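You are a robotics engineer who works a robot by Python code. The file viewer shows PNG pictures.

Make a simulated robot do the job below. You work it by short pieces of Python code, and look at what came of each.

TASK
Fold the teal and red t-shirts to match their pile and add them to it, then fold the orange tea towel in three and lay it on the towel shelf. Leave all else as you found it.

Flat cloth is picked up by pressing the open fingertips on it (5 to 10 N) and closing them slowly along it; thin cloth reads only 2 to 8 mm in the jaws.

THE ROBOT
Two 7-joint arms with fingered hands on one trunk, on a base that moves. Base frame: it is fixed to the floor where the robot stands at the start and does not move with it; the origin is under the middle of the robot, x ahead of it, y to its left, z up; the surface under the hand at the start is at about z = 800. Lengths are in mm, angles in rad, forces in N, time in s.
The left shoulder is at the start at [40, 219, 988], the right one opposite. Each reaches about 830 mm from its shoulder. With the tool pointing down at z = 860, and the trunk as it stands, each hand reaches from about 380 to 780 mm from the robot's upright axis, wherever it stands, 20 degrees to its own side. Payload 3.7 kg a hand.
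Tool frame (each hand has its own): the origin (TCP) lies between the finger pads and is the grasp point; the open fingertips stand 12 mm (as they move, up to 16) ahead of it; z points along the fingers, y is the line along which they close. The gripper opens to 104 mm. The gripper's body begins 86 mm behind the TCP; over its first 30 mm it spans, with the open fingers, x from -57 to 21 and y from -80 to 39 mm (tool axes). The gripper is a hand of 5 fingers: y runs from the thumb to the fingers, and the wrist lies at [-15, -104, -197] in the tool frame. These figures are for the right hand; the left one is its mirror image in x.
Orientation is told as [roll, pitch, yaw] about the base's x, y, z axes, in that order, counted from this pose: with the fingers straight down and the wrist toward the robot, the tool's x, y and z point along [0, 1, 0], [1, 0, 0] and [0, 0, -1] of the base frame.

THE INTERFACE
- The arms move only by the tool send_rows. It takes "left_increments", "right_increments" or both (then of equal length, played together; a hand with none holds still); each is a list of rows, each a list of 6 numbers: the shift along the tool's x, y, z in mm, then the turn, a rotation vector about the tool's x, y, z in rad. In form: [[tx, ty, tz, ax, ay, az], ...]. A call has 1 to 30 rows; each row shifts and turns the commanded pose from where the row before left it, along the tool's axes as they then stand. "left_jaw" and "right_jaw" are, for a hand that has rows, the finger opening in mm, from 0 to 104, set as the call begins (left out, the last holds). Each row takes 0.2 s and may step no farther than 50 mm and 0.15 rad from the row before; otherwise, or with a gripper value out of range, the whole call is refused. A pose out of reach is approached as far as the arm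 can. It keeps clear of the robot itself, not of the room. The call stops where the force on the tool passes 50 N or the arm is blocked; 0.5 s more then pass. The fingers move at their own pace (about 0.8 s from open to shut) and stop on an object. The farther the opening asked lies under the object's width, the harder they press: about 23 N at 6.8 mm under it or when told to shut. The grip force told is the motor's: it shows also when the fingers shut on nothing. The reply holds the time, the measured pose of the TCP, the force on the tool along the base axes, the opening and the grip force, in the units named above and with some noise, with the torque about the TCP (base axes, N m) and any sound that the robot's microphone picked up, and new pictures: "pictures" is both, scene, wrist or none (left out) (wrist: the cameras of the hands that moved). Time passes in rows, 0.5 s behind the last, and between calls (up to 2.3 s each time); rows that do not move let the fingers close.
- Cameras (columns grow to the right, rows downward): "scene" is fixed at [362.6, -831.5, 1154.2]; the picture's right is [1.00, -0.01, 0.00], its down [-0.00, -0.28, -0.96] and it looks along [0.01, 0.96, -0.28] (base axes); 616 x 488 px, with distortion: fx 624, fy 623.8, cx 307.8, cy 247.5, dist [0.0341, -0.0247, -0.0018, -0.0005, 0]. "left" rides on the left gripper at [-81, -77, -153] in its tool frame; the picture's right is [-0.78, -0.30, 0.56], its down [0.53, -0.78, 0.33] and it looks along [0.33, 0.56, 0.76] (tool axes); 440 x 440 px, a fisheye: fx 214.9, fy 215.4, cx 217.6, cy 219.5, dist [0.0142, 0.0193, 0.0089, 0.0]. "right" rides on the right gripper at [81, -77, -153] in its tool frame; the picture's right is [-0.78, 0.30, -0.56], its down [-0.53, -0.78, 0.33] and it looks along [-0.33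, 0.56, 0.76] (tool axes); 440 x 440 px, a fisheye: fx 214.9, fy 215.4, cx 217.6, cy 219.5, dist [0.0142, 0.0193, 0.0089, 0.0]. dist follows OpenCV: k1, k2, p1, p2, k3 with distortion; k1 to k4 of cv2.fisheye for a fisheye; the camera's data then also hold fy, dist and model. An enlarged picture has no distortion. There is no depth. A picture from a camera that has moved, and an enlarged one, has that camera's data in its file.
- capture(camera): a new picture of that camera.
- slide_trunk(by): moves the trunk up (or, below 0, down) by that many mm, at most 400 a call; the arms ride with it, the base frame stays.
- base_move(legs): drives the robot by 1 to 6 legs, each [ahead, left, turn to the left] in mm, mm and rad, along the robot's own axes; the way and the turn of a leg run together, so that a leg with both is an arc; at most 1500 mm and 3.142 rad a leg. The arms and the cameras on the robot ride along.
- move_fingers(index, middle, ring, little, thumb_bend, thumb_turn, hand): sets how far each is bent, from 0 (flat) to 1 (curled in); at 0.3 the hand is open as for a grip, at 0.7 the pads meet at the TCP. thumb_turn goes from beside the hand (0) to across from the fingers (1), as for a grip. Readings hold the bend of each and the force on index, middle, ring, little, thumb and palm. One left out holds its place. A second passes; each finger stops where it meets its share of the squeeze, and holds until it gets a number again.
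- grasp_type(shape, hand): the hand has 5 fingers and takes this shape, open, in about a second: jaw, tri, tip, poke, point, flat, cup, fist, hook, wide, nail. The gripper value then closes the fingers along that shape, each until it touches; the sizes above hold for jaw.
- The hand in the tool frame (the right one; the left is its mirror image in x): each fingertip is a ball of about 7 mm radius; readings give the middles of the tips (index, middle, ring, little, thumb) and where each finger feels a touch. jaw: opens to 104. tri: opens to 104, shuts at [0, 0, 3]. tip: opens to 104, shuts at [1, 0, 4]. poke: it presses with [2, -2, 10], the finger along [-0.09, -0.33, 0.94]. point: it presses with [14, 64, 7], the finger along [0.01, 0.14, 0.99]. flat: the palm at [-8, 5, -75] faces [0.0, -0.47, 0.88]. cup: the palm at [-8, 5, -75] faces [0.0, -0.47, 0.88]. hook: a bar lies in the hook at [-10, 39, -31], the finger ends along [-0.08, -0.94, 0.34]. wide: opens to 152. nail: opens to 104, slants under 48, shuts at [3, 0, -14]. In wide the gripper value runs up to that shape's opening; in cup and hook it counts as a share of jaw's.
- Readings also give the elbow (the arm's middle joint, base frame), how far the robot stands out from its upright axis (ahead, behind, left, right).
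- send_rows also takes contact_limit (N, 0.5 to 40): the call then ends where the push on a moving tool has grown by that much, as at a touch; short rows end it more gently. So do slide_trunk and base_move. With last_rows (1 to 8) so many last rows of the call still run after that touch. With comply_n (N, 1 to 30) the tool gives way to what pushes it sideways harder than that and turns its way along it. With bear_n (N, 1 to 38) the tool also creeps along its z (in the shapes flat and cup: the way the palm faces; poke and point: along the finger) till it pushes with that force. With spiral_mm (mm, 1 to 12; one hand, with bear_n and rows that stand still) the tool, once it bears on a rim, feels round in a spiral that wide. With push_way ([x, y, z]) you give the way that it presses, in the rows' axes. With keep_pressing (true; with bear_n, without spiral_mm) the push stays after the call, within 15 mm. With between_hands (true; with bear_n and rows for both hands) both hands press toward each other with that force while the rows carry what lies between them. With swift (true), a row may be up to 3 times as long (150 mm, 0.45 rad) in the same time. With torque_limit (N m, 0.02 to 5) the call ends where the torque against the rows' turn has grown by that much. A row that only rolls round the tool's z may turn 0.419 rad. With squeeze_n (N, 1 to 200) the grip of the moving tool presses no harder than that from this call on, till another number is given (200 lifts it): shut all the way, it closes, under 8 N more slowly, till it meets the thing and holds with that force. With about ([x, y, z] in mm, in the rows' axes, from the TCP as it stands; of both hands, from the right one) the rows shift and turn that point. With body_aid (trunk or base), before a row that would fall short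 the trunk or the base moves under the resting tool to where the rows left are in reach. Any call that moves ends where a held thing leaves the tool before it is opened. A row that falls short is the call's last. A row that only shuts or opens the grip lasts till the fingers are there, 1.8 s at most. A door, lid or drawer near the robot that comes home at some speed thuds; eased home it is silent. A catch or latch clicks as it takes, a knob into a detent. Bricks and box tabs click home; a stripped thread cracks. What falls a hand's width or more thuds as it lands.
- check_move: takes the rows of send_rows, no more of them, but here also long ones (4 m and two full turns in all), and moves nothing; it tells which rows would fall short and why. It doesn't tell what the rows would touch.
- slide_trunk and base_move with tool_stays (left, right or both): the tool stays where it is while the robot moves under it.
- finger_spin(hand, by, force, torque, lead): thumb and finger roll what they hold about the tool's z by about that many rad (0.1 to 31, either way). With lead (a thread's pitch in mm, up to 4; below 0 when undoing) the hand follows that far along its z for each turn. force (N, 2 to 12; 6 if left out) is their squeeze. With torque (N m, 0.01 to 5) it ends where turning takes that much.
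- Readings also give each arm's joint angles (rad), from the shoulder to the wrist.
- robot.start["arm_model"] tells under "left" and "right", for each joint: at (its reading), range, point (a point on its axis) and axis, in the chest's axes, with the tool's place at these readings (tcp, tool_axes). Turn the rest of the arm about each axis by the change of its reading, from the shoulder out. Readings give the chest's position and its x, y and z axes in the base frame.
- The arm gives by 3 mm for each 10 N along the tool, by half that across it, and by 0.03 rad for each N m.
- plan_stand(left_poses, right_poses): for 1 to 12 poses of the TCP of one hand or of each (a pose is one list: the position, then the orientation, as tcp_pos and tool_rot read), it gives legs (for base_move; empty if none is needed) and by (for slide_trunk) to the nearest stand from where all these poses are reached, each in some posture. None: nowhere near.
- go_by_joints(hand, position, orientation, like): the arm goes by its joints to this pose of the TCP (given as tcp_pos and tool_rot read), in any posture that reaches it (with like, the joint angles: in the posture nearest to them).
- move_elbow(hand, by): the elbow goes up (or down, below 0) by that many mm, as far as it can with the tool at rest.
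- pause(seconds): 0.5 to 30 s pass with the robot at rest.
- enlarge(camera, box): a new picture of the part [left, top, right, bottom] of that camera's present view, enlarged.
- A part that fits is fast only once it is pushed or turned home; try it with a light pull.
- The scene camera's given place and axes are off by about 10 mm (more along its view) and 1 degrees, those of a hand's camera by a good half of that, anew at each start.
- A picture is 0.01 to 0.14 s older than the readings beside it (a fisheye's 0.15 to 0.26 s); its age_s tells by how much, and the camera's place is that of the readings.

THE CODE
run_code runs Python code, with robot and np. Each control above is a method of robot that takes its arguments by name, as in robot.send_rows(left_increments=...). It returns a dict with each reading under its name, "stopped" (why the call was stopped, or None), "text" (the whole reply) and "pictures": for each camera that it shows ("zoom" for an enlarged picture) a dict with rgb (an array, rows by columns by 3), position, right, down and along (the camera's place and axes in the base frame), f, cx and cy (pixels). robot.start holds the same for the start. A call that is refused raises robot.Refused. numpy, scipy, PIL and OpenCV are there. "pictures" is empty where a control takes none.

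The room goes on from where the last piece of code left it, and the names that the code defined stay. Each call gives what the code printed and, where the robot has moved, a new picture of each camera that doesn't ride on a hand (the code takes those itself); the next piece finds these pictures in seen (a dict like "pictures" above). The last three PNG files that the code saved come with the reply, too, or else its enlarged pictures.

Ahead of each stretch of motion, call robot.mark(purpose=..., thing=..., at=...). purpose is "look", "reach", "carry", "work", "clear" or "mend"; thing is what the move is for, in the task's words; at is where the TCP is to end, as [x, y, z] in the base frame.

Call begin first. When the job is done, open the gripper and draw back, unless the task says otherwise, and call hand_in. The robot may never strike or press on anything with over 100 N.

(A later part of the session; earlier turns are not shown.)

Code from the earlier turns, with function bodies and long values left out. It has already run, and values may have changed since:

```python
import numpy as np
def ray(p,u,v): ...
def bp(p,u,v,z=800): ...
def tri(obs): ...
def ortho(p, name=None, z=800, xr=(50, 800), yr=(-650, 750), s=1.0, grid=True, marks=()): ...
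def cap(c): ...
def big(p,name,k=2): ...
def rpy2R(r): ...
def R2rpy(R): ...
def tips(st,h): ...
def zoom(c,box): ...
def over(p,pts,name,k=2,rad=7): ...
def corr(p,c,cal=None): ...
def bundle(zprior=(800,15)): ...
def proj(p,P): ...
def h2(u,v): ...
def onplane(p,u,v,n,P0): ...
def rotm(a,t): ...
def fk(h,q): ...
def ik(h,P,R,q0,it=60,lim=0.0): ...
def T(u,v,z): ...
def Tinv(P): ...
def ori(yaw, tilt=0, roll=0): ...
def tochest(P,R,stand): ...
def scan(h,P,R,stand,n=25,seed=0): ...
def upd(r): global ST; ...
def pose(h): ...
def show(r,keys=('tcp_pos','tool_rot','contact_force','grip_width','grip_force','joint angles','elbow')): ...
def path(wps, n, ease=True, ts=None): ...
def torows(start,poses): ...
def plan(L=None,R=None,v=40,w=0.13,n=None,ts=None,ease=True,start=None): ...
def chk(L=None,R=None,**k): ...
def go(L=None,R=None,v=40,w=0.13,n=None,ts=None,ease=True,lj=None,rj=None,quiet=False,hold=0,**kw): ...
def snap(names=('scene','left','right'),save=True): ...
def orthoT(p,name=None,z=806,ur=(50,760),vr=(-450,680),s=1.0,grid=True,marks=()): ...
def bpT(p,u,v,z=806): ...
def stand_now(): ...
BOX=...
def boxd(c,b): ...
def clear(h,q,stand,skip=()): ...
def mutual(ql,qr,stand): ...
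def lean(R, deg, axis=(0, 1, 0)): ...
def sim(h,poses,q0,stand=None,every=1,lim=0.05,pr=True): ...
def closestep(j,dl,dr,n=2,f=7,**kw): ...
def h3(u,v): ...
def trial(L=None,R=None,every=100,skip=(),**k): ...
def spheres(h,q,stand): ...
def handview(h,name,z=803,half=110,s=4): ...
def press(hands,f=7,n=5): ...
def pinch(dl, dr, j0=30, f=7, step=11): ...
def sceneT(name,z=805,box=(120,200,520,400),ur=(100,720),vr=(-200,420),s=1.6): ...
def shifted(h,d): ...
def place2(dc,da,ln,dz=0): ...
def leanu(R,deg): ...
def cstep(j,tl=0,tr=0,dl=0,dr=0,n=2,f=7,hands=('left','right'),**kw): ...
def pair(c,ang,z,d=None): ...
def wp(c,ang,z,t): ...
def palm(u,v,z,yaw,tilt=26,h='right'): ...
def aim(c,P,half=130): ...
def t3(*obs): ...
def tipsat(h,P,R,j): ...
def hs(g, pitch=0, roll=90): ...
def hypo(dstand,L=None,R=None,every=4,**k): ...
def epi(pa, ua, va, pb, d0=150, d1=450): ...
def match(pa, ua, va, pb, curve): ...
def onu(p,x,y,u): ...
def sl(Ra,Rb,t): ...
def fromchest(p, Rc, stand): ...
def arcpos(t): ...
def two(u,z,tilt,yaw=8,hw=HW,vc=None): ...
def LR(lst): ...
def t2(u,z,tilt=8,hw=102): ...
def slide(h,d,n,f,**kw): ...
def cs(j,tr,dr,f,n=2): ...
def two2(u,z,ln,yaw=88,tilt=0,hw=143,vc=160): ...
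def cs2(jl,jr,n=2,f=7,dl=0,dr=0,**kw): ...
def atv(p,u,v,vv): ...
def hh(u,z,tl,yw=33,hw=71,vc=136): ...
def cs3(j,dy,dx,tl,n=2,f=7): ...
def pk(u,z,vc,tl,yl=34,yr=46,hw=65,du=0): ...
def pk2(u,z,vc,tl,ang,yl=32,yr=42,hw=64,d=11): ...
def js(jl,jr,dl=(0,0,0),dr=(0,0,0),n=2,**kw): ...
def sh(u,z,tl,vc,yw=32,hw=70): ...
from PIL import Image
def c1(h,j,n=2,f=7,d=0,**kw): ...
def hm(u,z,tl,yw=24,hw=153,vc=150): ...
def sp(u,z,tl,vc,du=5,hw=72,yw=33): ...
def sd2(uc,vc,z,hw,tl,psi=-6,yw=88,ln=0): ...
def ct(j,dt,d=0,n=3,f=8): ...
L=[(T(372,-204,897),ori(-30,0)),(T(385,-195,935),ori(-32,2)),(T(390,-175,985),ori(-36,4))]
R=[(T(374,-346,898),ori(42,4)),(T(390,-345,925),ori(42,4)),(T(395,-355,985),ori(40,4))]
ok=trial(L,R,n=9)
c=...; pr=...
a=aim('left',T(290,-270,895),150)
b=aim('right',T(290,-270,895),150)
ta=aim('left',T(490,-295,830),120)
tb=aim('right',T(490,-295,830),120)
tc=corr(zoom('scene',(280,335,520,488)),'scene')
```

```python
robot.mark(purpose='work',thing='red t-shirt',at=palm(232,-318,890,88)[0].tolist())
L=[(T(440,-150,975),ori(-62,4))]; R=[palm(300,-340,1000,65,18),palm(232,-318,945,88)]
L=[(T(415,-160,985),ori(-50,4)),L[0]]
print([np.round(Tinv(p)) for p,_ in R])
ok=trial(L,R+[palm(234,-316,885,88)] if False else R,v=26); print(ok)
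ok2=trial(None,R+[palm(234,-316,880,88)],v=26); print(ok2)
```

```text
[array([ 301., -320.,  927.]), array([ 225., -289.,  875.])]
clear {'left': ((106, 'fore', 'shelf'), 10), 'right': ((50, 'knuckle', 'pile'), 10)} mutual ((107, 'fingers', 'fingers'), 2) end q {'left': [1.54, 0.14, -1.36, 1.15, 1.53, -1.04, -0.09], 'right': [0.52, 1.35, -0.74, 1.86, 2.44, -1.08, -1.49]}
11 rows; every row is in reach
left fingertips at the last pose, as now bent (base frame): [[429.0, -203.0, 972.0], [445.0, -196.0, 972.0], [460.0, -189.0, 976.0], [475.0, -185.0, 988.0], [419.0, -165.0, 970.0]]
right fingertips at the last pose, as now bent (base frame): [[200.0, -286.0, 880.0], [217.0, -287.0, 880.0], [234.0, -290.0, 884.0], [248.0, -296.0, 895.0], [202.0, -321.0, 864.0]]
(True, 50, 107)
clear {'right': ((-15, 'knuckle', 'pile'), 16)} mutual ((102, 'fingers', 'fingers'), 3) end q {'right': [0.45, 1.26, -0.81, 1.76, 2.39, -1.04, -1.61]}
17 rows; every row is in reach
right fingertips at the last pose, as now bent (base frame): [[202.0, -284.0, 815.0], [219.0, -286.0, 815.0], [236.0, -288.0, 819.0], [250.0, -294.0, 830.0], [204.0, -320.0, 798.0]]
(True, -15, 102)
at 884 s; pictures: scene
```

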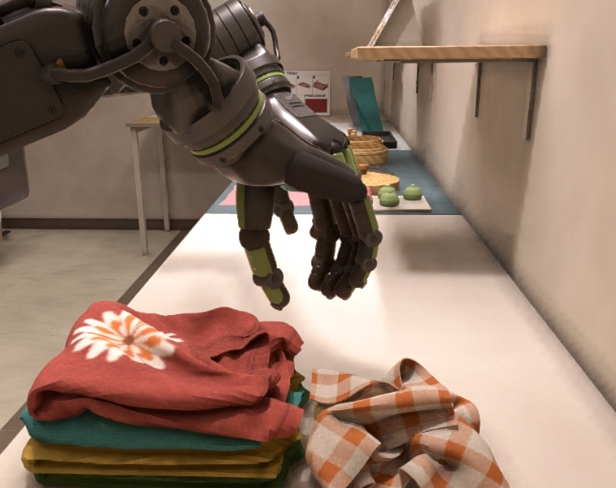

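```python
r=upd(robot.grasp_type(shape='flat',hand='right'))
L=[(T(415,-160,985),ori(-50,4)),(T(440,-150,975),ori(-62,4))]; R=[palm(300,-340,1000,60,20),palm(224,-316,930,76,27)]
ok=trial(L,R,v=26); print(ok)
if ok[0] and ok[2]>15:
    go(L,R,v=26,quiet=True)
    r=go(None,[palm(228,-312,868,76,27)],v=6,contact_limit=8,ease=False)
    c=corr(zoom('scene',(0,250,330,488)),'scene'); big(c,'c.png')
    print(Tinv(pose('right')[0]+pose('right')[1]@np.array([-8,5,-75.])))
```

```text
clear {'left': ((106, 'fore', 'shelf'), 12), 'right': ((35, 'knuckle', 'pile'), 12)} mutual ((107, 'fingers', 'fingers'), 2) end q {'left': [1.54, 0.14, -1.36, 1.15, 1.52, -1.04, -0.09], 'right': [0.4, 1.47, -0.78, 1.98, 2.56, -0.77, -1.55]}
13 rows; every row is in reach
left fingertips at the last pose, as now bent (base frame): [[429.0, -203.0, 972.0], [445.0, -196.0, 972.0], [460.0, -189.0, 976.0], [475.0, -185.0, 988.0], [419.0, -165.0, 970.0]]
right fingertips at the last pose, as now bent (base frame): [[215.0, -228.0, 923.0], [238.0, -226.0, 916.0], [257.0, -241.0, 922.0], [269.0, -272.0, 921.0], [169.0, -262.0, 926.0]]
(True, 35, 107)
t 891.7 stopped: stopped in row 11 (right hand): the force on the tool changed by as much as was asked; the commanded pose now lies on the row's line, as far along as the tool got base [-136.2, -43.7, -0.07] chest [-133.8, -40.8, 1117.1]
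  left T [438.0, -151.0, 974.0] tcp_pos=[425.7, -183.2, 973.7] tool_rot=[-0.002, -0.072, -1.153] contact_force=[0.2, 0.3, 0.0] grip_width=24.0 grip_force=0.1 joint angles=[1.546, 0.143, -1.358, 1.164, 1.52, -1.033, -0.082] elbow=[239.1, 179.0, 1112.1]
  right T [227.0, -282.0, 807.0] tcp_pos=[205.1, -298.5, 807.3] tool_rot=[0.002, -0.472, 1.25] contact_force=[-0.1, -0.6, 6.6] grip_width=96.0 grip_force=0.0 joint angles=[0.368, 1.368, -0.841, 1.888, 2.519, -0.754, -1.637] elbow=[-91.4, -570.2, 1051.2]
   right joints allow a turn about the tool's z of: [0.698, -2.443] | stopped in row 11 (right hand): the force on the tool changed by as much as was asked; the commanded pose now lies on the row's line, as far along as the tool got
[ 227.32497424 -313.21185828  876.3585134 ]
at 892 s; pictures: scene, c.png
```

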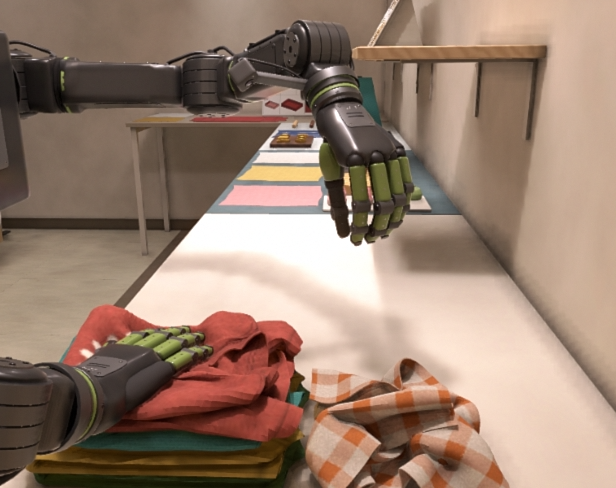

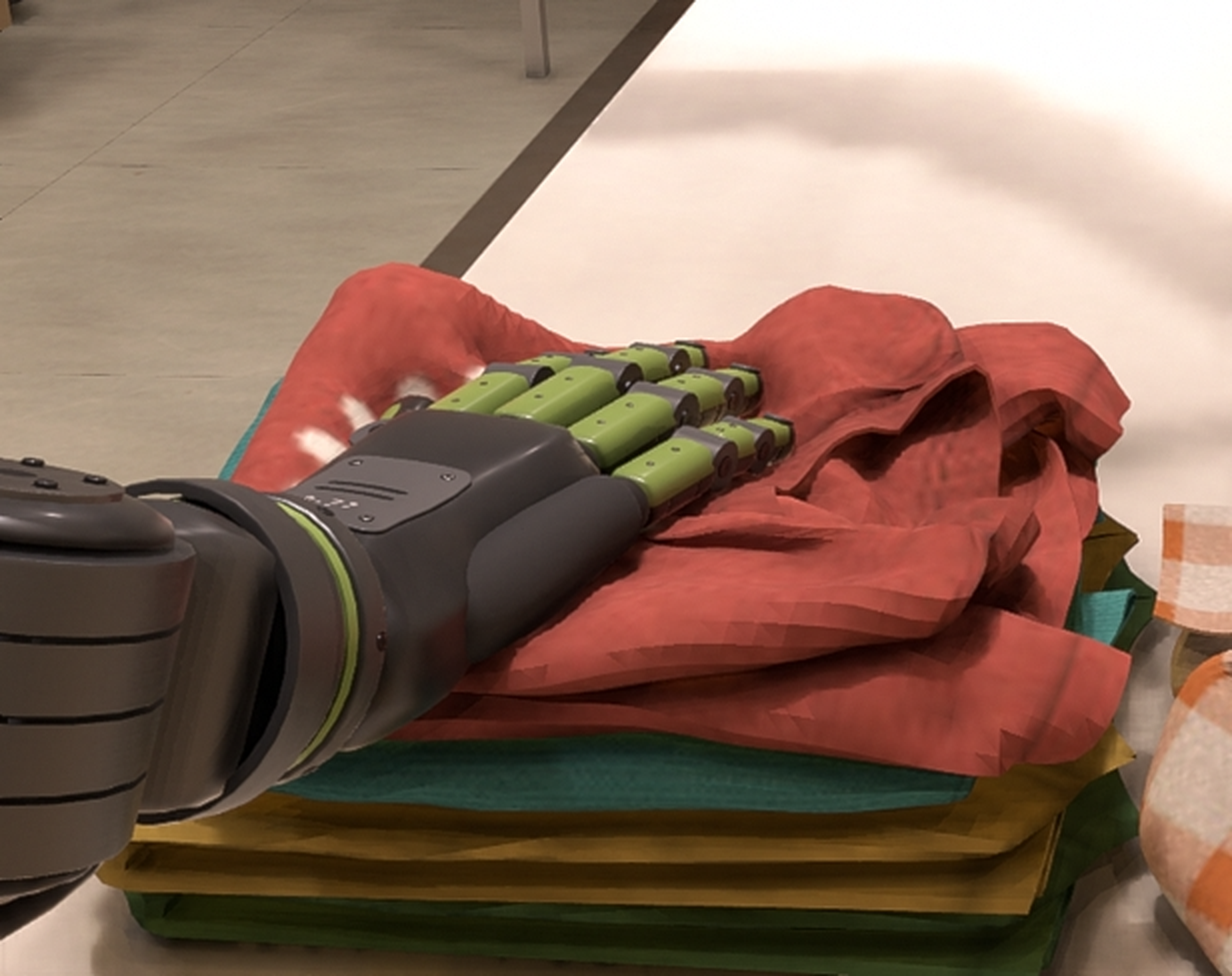

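```python
robot.mark(purpose='reach',thing='orange tea towel',at=T(470,-345,960).tolist())
R=[palm(228,-314,935,76,27),palm(310,-345,1010,55,18),(T(455,-350,965),ori(30,6))]
ok=trial(None,R,v=30); print(ok)
if ok[0] and ok[2]>15:
    go(None,R,v=30,quiet=True)
    r=upd(robot.grasp_type(shape='jaw',hand='right')); show(r)
    c=corr(zoom('scene',(0,250,330,488)),'scene'); big(c,'c.png')
    ta=aim('left',T(490,-295,830),115); tb=aim('right',T(490,-295,830),115); tc=corr(zoom('scene',(280,335,520,488)),'scene')
    big(ta,'a.png'); big(tb,'b.png')
```

```text
clear {'right': ((-12, 'knuckle', 'pile'), 0)} mutual ((123, 'fingers', 'fingers'), 11) end q {'right': [1.17, 0.96, -0.86, 1.5, 1.38, -1.18, -0.11]}
15 rows; every row is in reach
right fingertips at the last pose, as now bent (base frame): [[507.0, -331.0, 998.0], [527.0, -347.0, 995.0], [528.0, -371.0, 998.0], [516.0, -401.0, 1007.0], [457.0, -323.0, 1016.0]]
(True, -12, 123)
t 896.5 stopped: None base [-136.2, -43.7, -0.07] chest [-132.4, -42.0, 1117.1]
  left T [438.0, -151.0, 974.0] tcp_pos=[426.0, -183.1, 973.8] tool_rot=[-0.002, -0.072, -1.153] contact_force=[-0.8, 0.3, 0.0] grip_width=24.0 grip_force=0.0 joint angles=[1.546, 0.145, -1.36, 1.173, 1.517, -1.031, -0.077] elbow=[241.8, 181.0, 1115.2]
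  right T [456.0, -350.0, 963.0] tcp_pos=[429.0, -382.6, 963.1] tool_rot=[0.002, -0.104, 0.447] contact_force=[0.0, -0.4, -0.5] grip_width=95.3 grip_force=0.0 joint angles=[1.168, 0.963, -0.857, 1.515, 1.379, -1.176, -0.099] elbow=[53.1, -520.5, 1053.9]
at 897 s; pictures: scene, c.png, a.png, b.png
```

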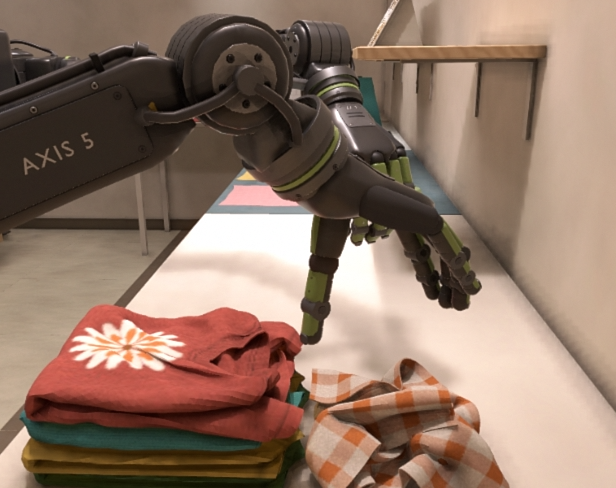

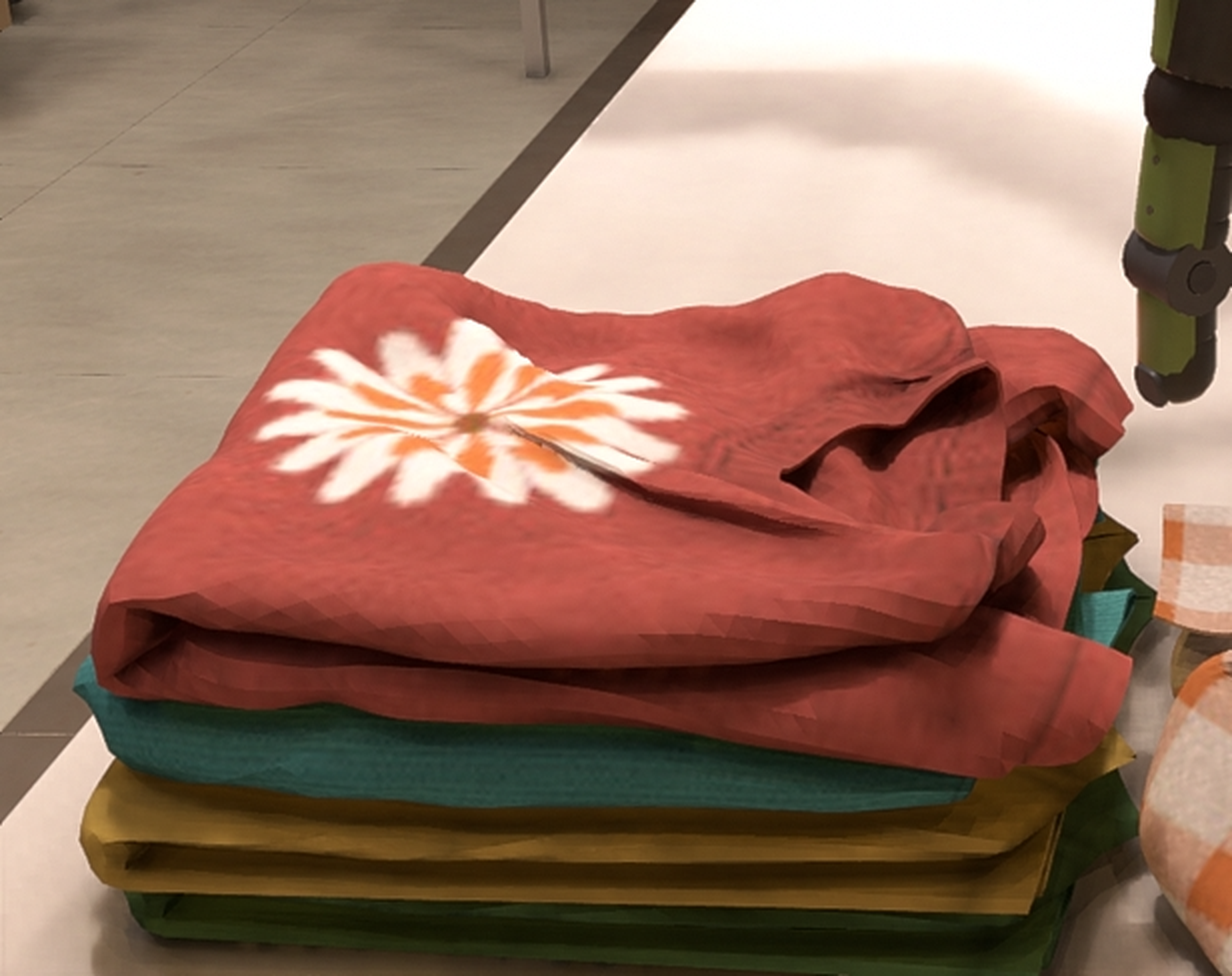

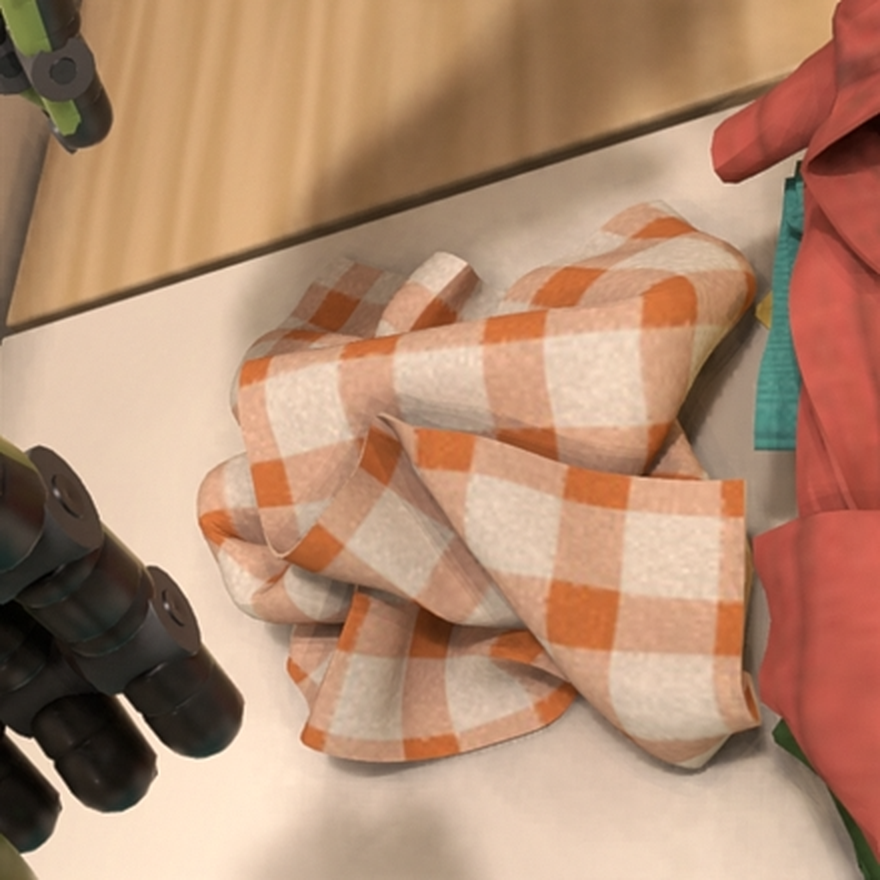

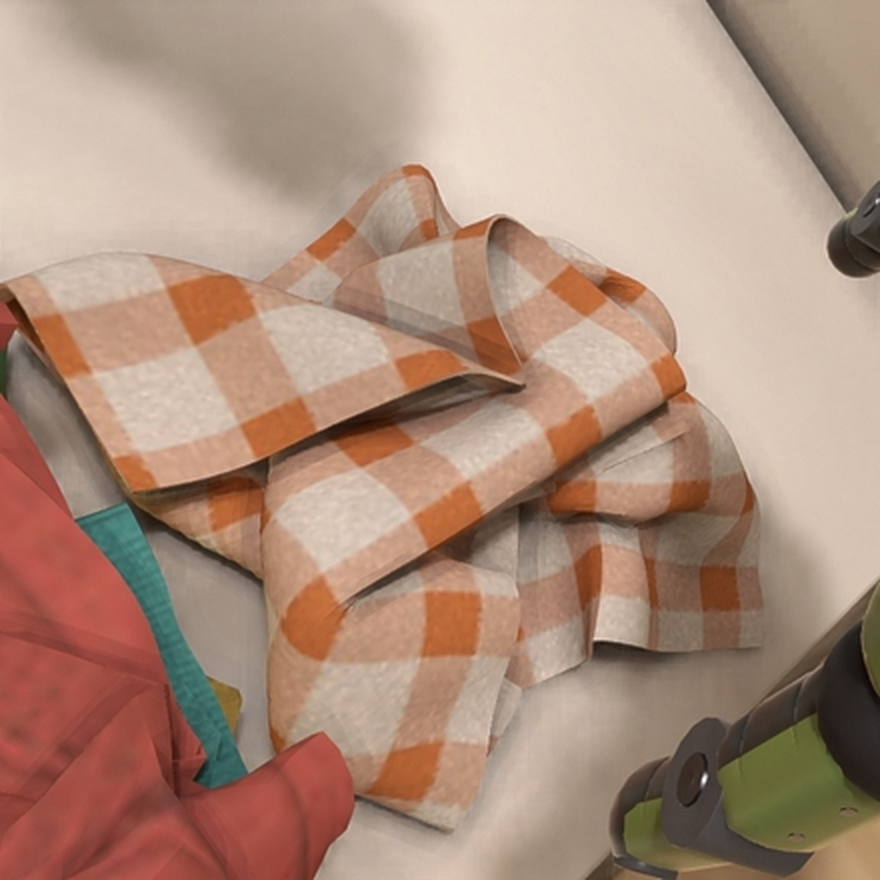

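```python
import inspect
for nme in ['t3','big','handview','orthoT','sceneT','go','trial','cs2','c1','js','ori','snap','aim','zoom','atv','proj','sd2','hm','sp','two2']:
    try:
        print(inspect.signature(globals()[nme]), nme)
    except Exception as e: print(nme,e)
print(BOX)
print(pose('left'),pose('right'))
for nm,pts in {'A':((ta,745,481),(tb,133,492),(tc,150,483)),'loop':((ta,278,555),(tb,497,215),(tc,650,272)),'roll':((ta,243,362),(tb,684,385),(tc,868,445)),'B':((ta,340,255),(tb,763,646))}.items():
    try: print(nm,t3(*pts))
    except Exception as e: print(nm,e)
big(ta,'a.png');big(tb,'b.png');big(tc,'c.png')
```

```text
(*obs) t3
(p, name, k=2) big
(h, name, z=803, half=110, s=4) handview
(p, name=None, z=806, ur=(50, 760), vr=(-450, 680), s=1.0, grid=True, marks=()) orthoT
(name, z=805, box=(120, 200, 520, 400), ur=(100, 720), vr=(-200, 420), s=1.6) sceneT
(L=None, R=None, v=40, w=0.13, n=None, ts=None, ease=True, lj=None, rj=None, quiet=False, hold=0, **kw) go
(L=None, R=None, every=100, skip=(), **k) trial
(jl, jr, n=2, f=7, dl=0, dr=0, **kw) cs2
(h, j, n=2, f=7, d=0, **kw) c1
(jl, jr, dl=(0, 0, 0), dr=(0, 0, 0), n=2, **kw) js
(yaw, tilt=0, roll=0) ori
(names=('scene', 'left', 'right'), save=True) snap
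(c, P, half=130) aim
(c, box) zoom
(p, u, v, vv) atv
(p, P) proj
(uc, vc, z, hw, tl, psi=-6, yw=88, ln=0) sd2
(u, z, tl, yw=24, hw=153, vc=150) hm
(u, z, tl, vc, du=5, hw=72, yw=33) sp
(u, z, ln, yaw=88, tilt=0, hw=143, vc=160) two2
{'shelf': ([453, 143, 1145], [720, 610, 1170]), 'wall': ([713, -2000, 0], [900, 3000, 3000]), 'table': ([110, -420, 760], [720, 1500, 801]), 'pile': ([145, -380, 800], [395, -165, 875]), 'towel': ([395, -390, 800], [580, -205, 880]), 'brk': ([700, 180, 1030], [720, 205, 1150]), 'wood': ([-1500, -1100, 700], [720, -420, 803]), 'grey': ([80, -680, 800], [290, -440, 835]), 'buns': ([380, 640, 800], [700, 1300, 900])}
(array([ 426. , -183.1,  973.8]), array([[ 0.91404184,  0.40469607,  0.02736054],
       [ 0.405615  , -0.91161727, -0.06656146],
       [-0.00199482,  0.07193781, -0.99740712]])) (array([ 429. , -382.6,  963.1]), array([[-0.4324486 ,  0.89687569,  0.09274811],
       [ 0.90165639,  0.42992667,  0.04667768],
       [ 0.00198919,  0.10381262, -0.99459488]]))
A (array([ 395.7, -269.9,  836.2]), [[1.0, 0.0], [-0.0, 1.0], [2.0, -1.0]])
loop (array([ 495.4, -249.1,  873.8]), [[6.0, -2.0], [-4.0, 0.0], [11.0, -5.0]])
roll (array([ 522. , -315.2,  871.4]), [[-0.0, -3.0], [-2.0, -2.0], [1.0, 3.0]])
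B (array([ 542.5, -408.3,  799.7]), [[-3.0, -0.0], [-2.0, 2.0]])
at 897 s; pictures: a.png, b.png, c.png
```

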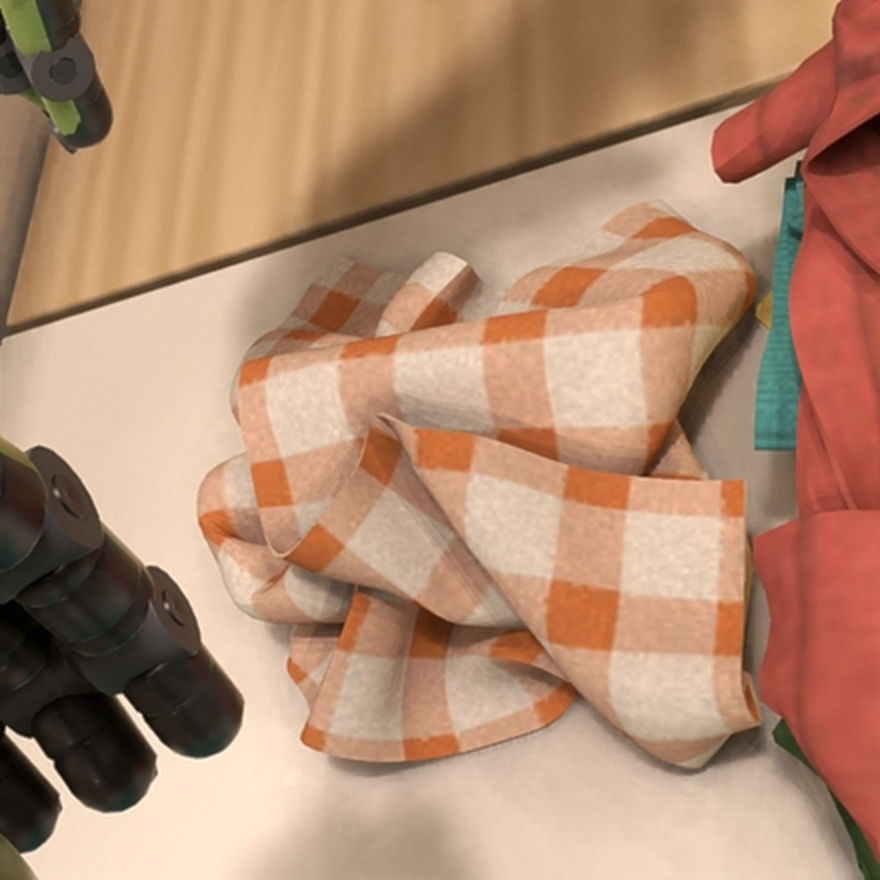

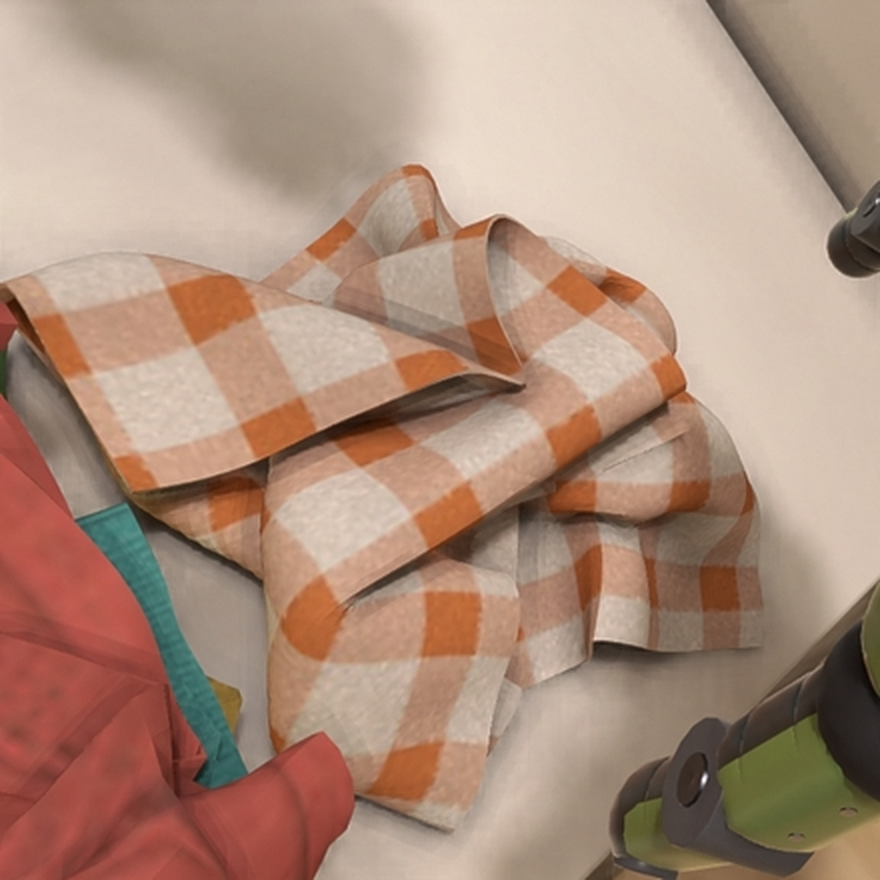

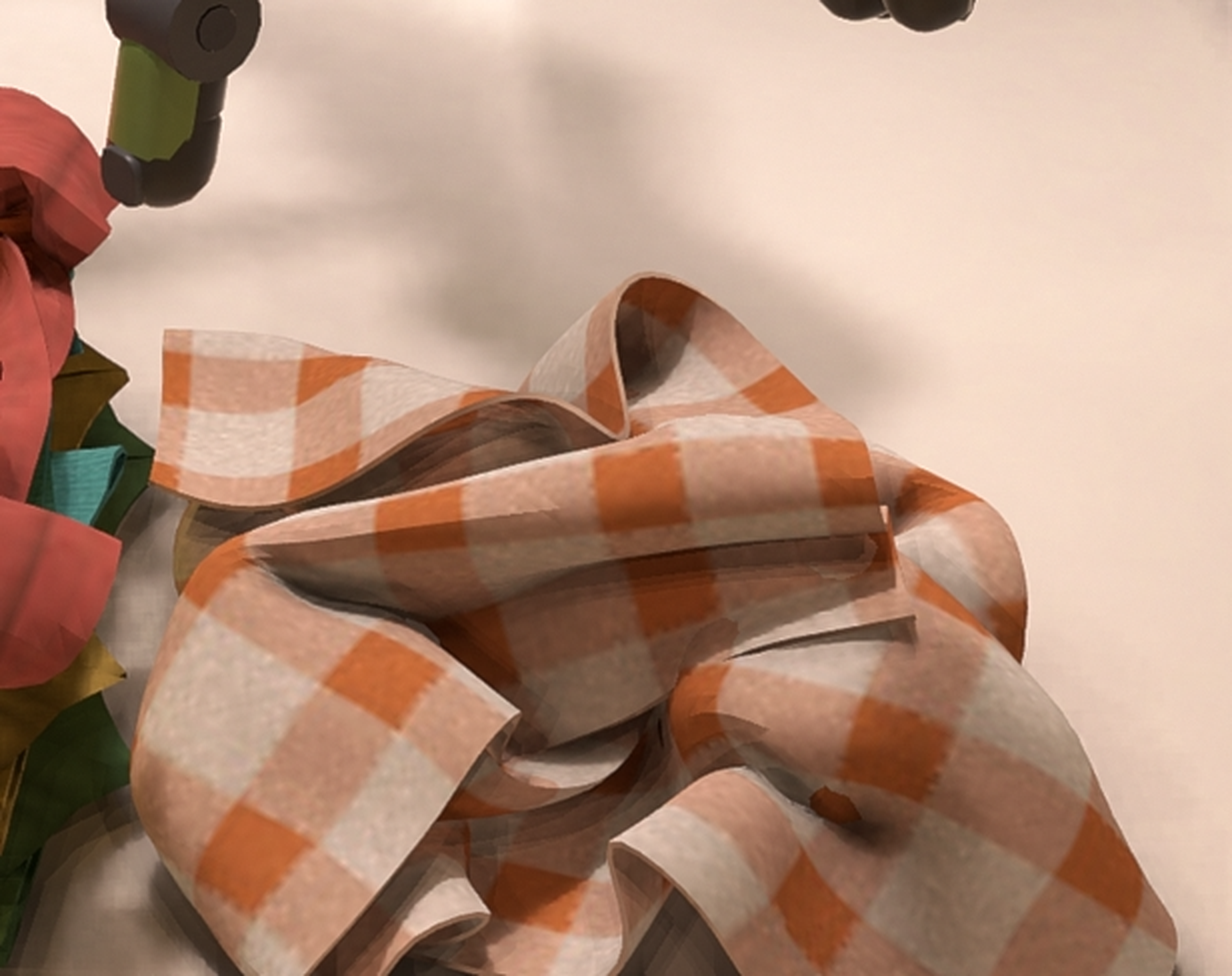

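```python
S=snap()
print(stand_now())
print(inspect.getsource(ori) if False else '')
```

```text
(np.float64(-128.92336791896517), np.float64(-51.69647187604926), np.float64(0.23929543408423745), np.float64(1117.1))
at 897 s; pictures: scene.png, left.png, right.png
```

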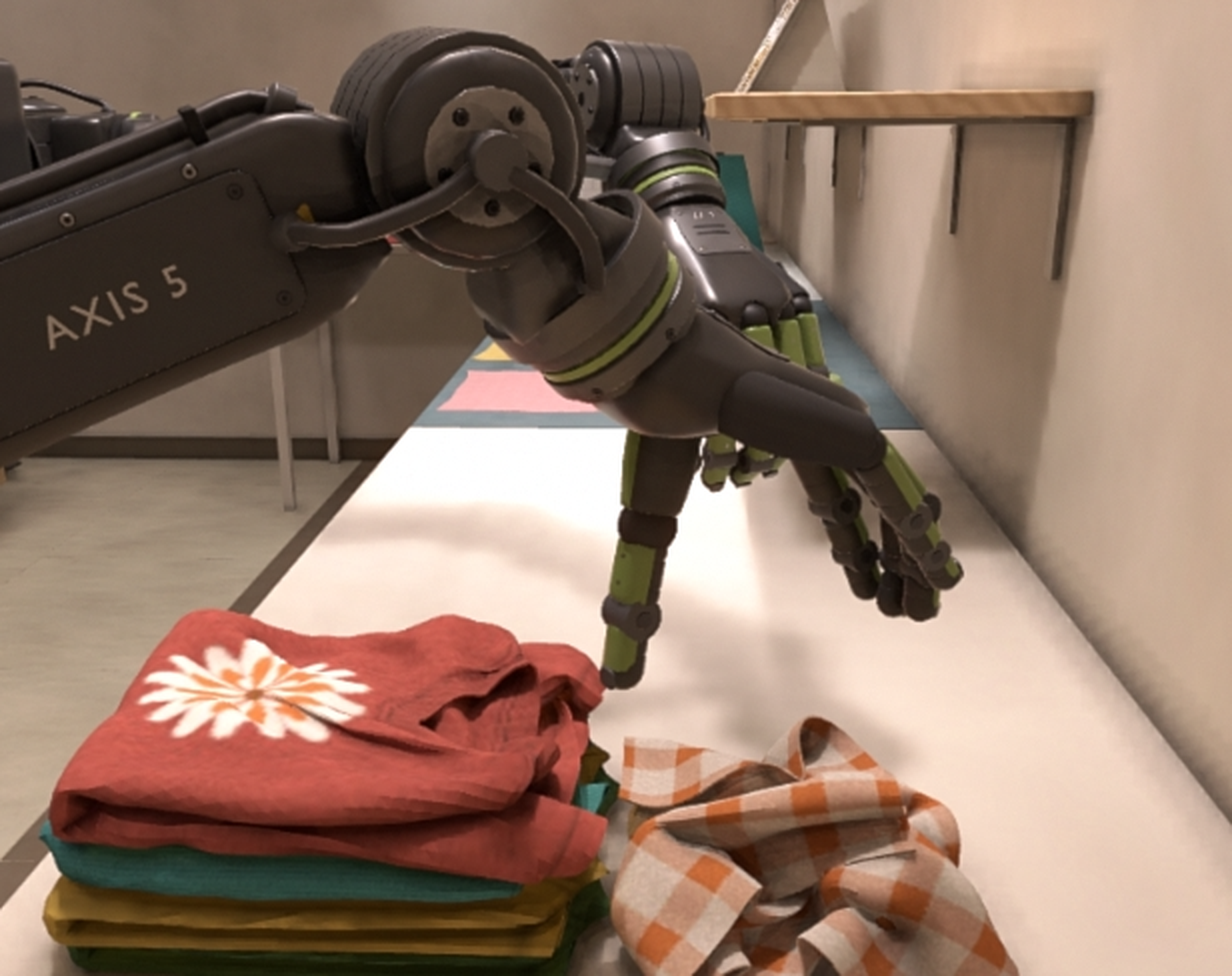

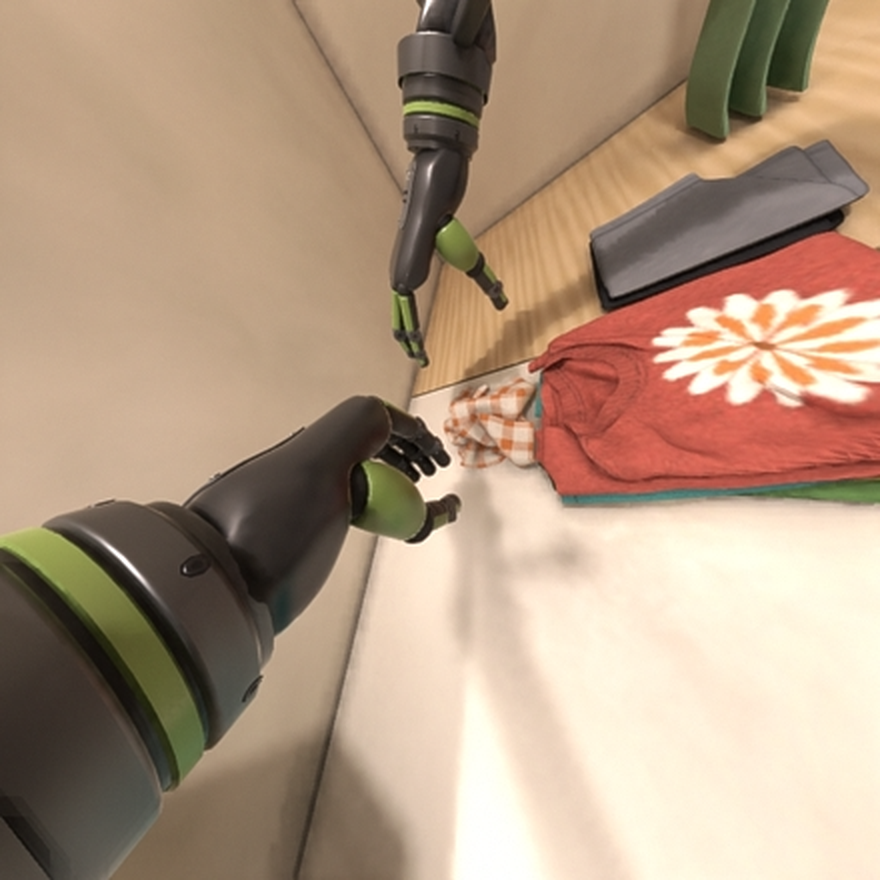

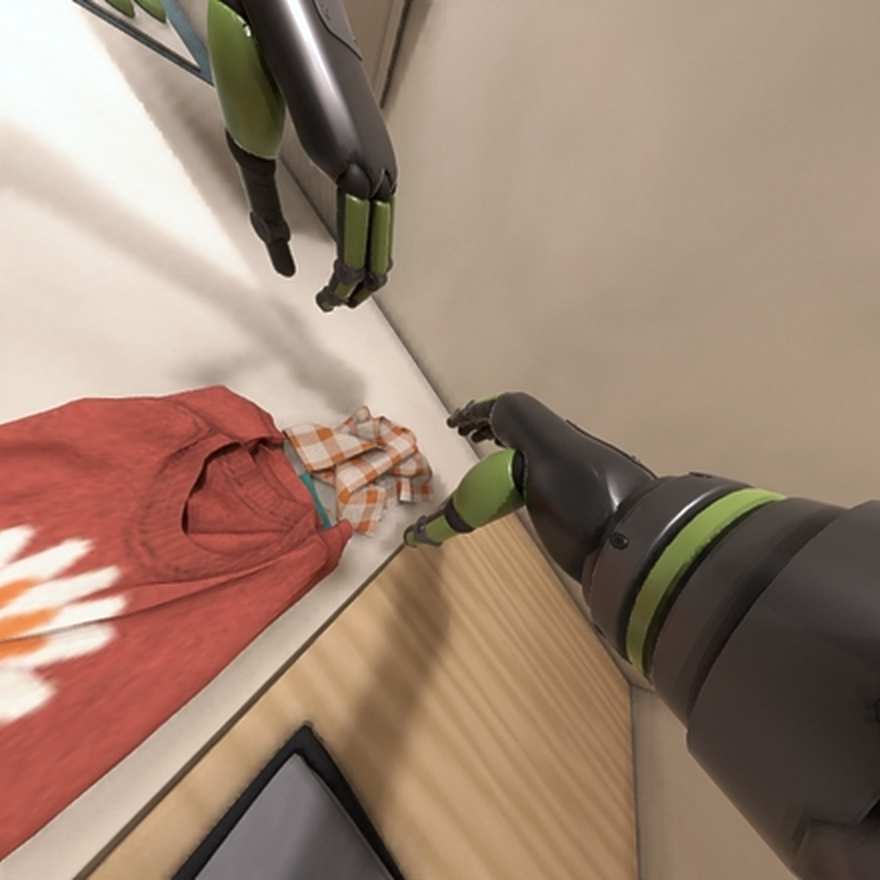

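```python
from PIL import Image
ps=robot.start['pictures']
print(ps.keys())
for k in ps:
    im=Image.fromarray(ps[k]['rgb']); im.resize((im.width*2,im.height*2),Image.LANCZOS).save(f'st_{k}.png')
```

```text
dict_keys(['scene', 'right', 'left'])
at 897 s; pictures: st_scene.png, st_right.png, st_left.png
```

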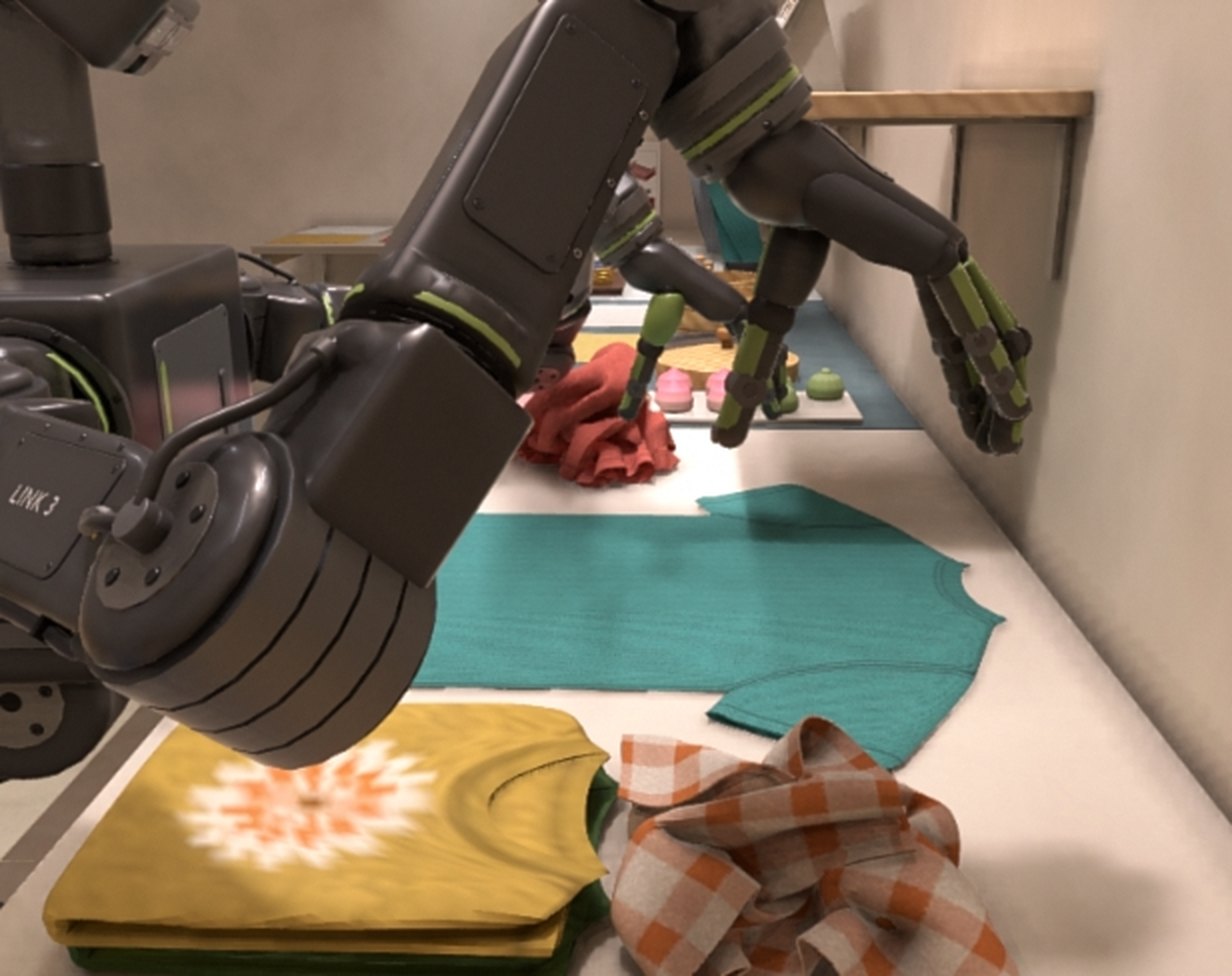

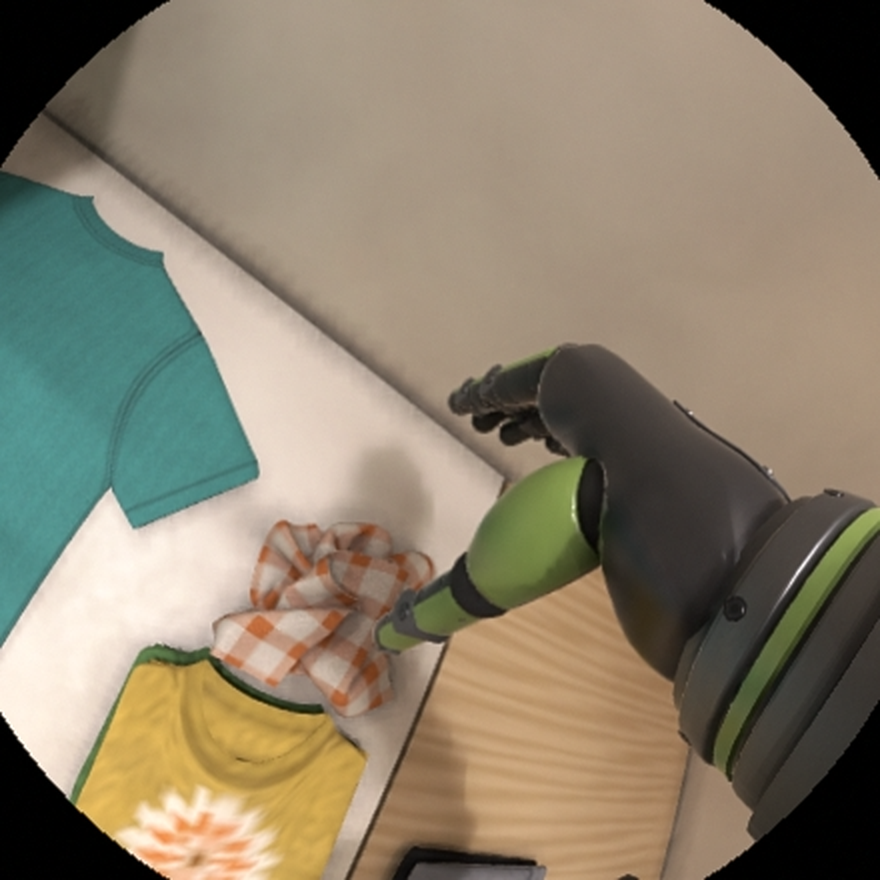

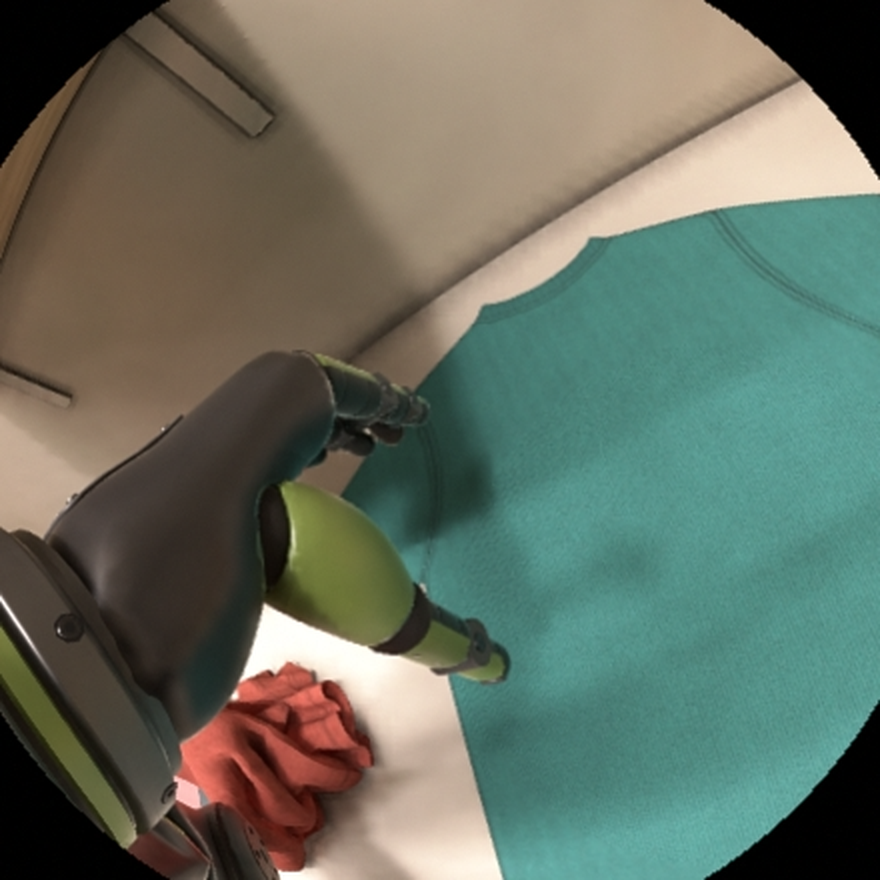

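```python
z1=aim('scene',T(530,-320,850),45); big(z1,'a.png')
z2=aim('right',T(520,-315,850),22); big(z2,'b.png')
z3=aim('left',T(500,-270,850),25); big(z3,'c.png')
```

```text
at 897 s; pictures: a.png, b.png, c.png
```

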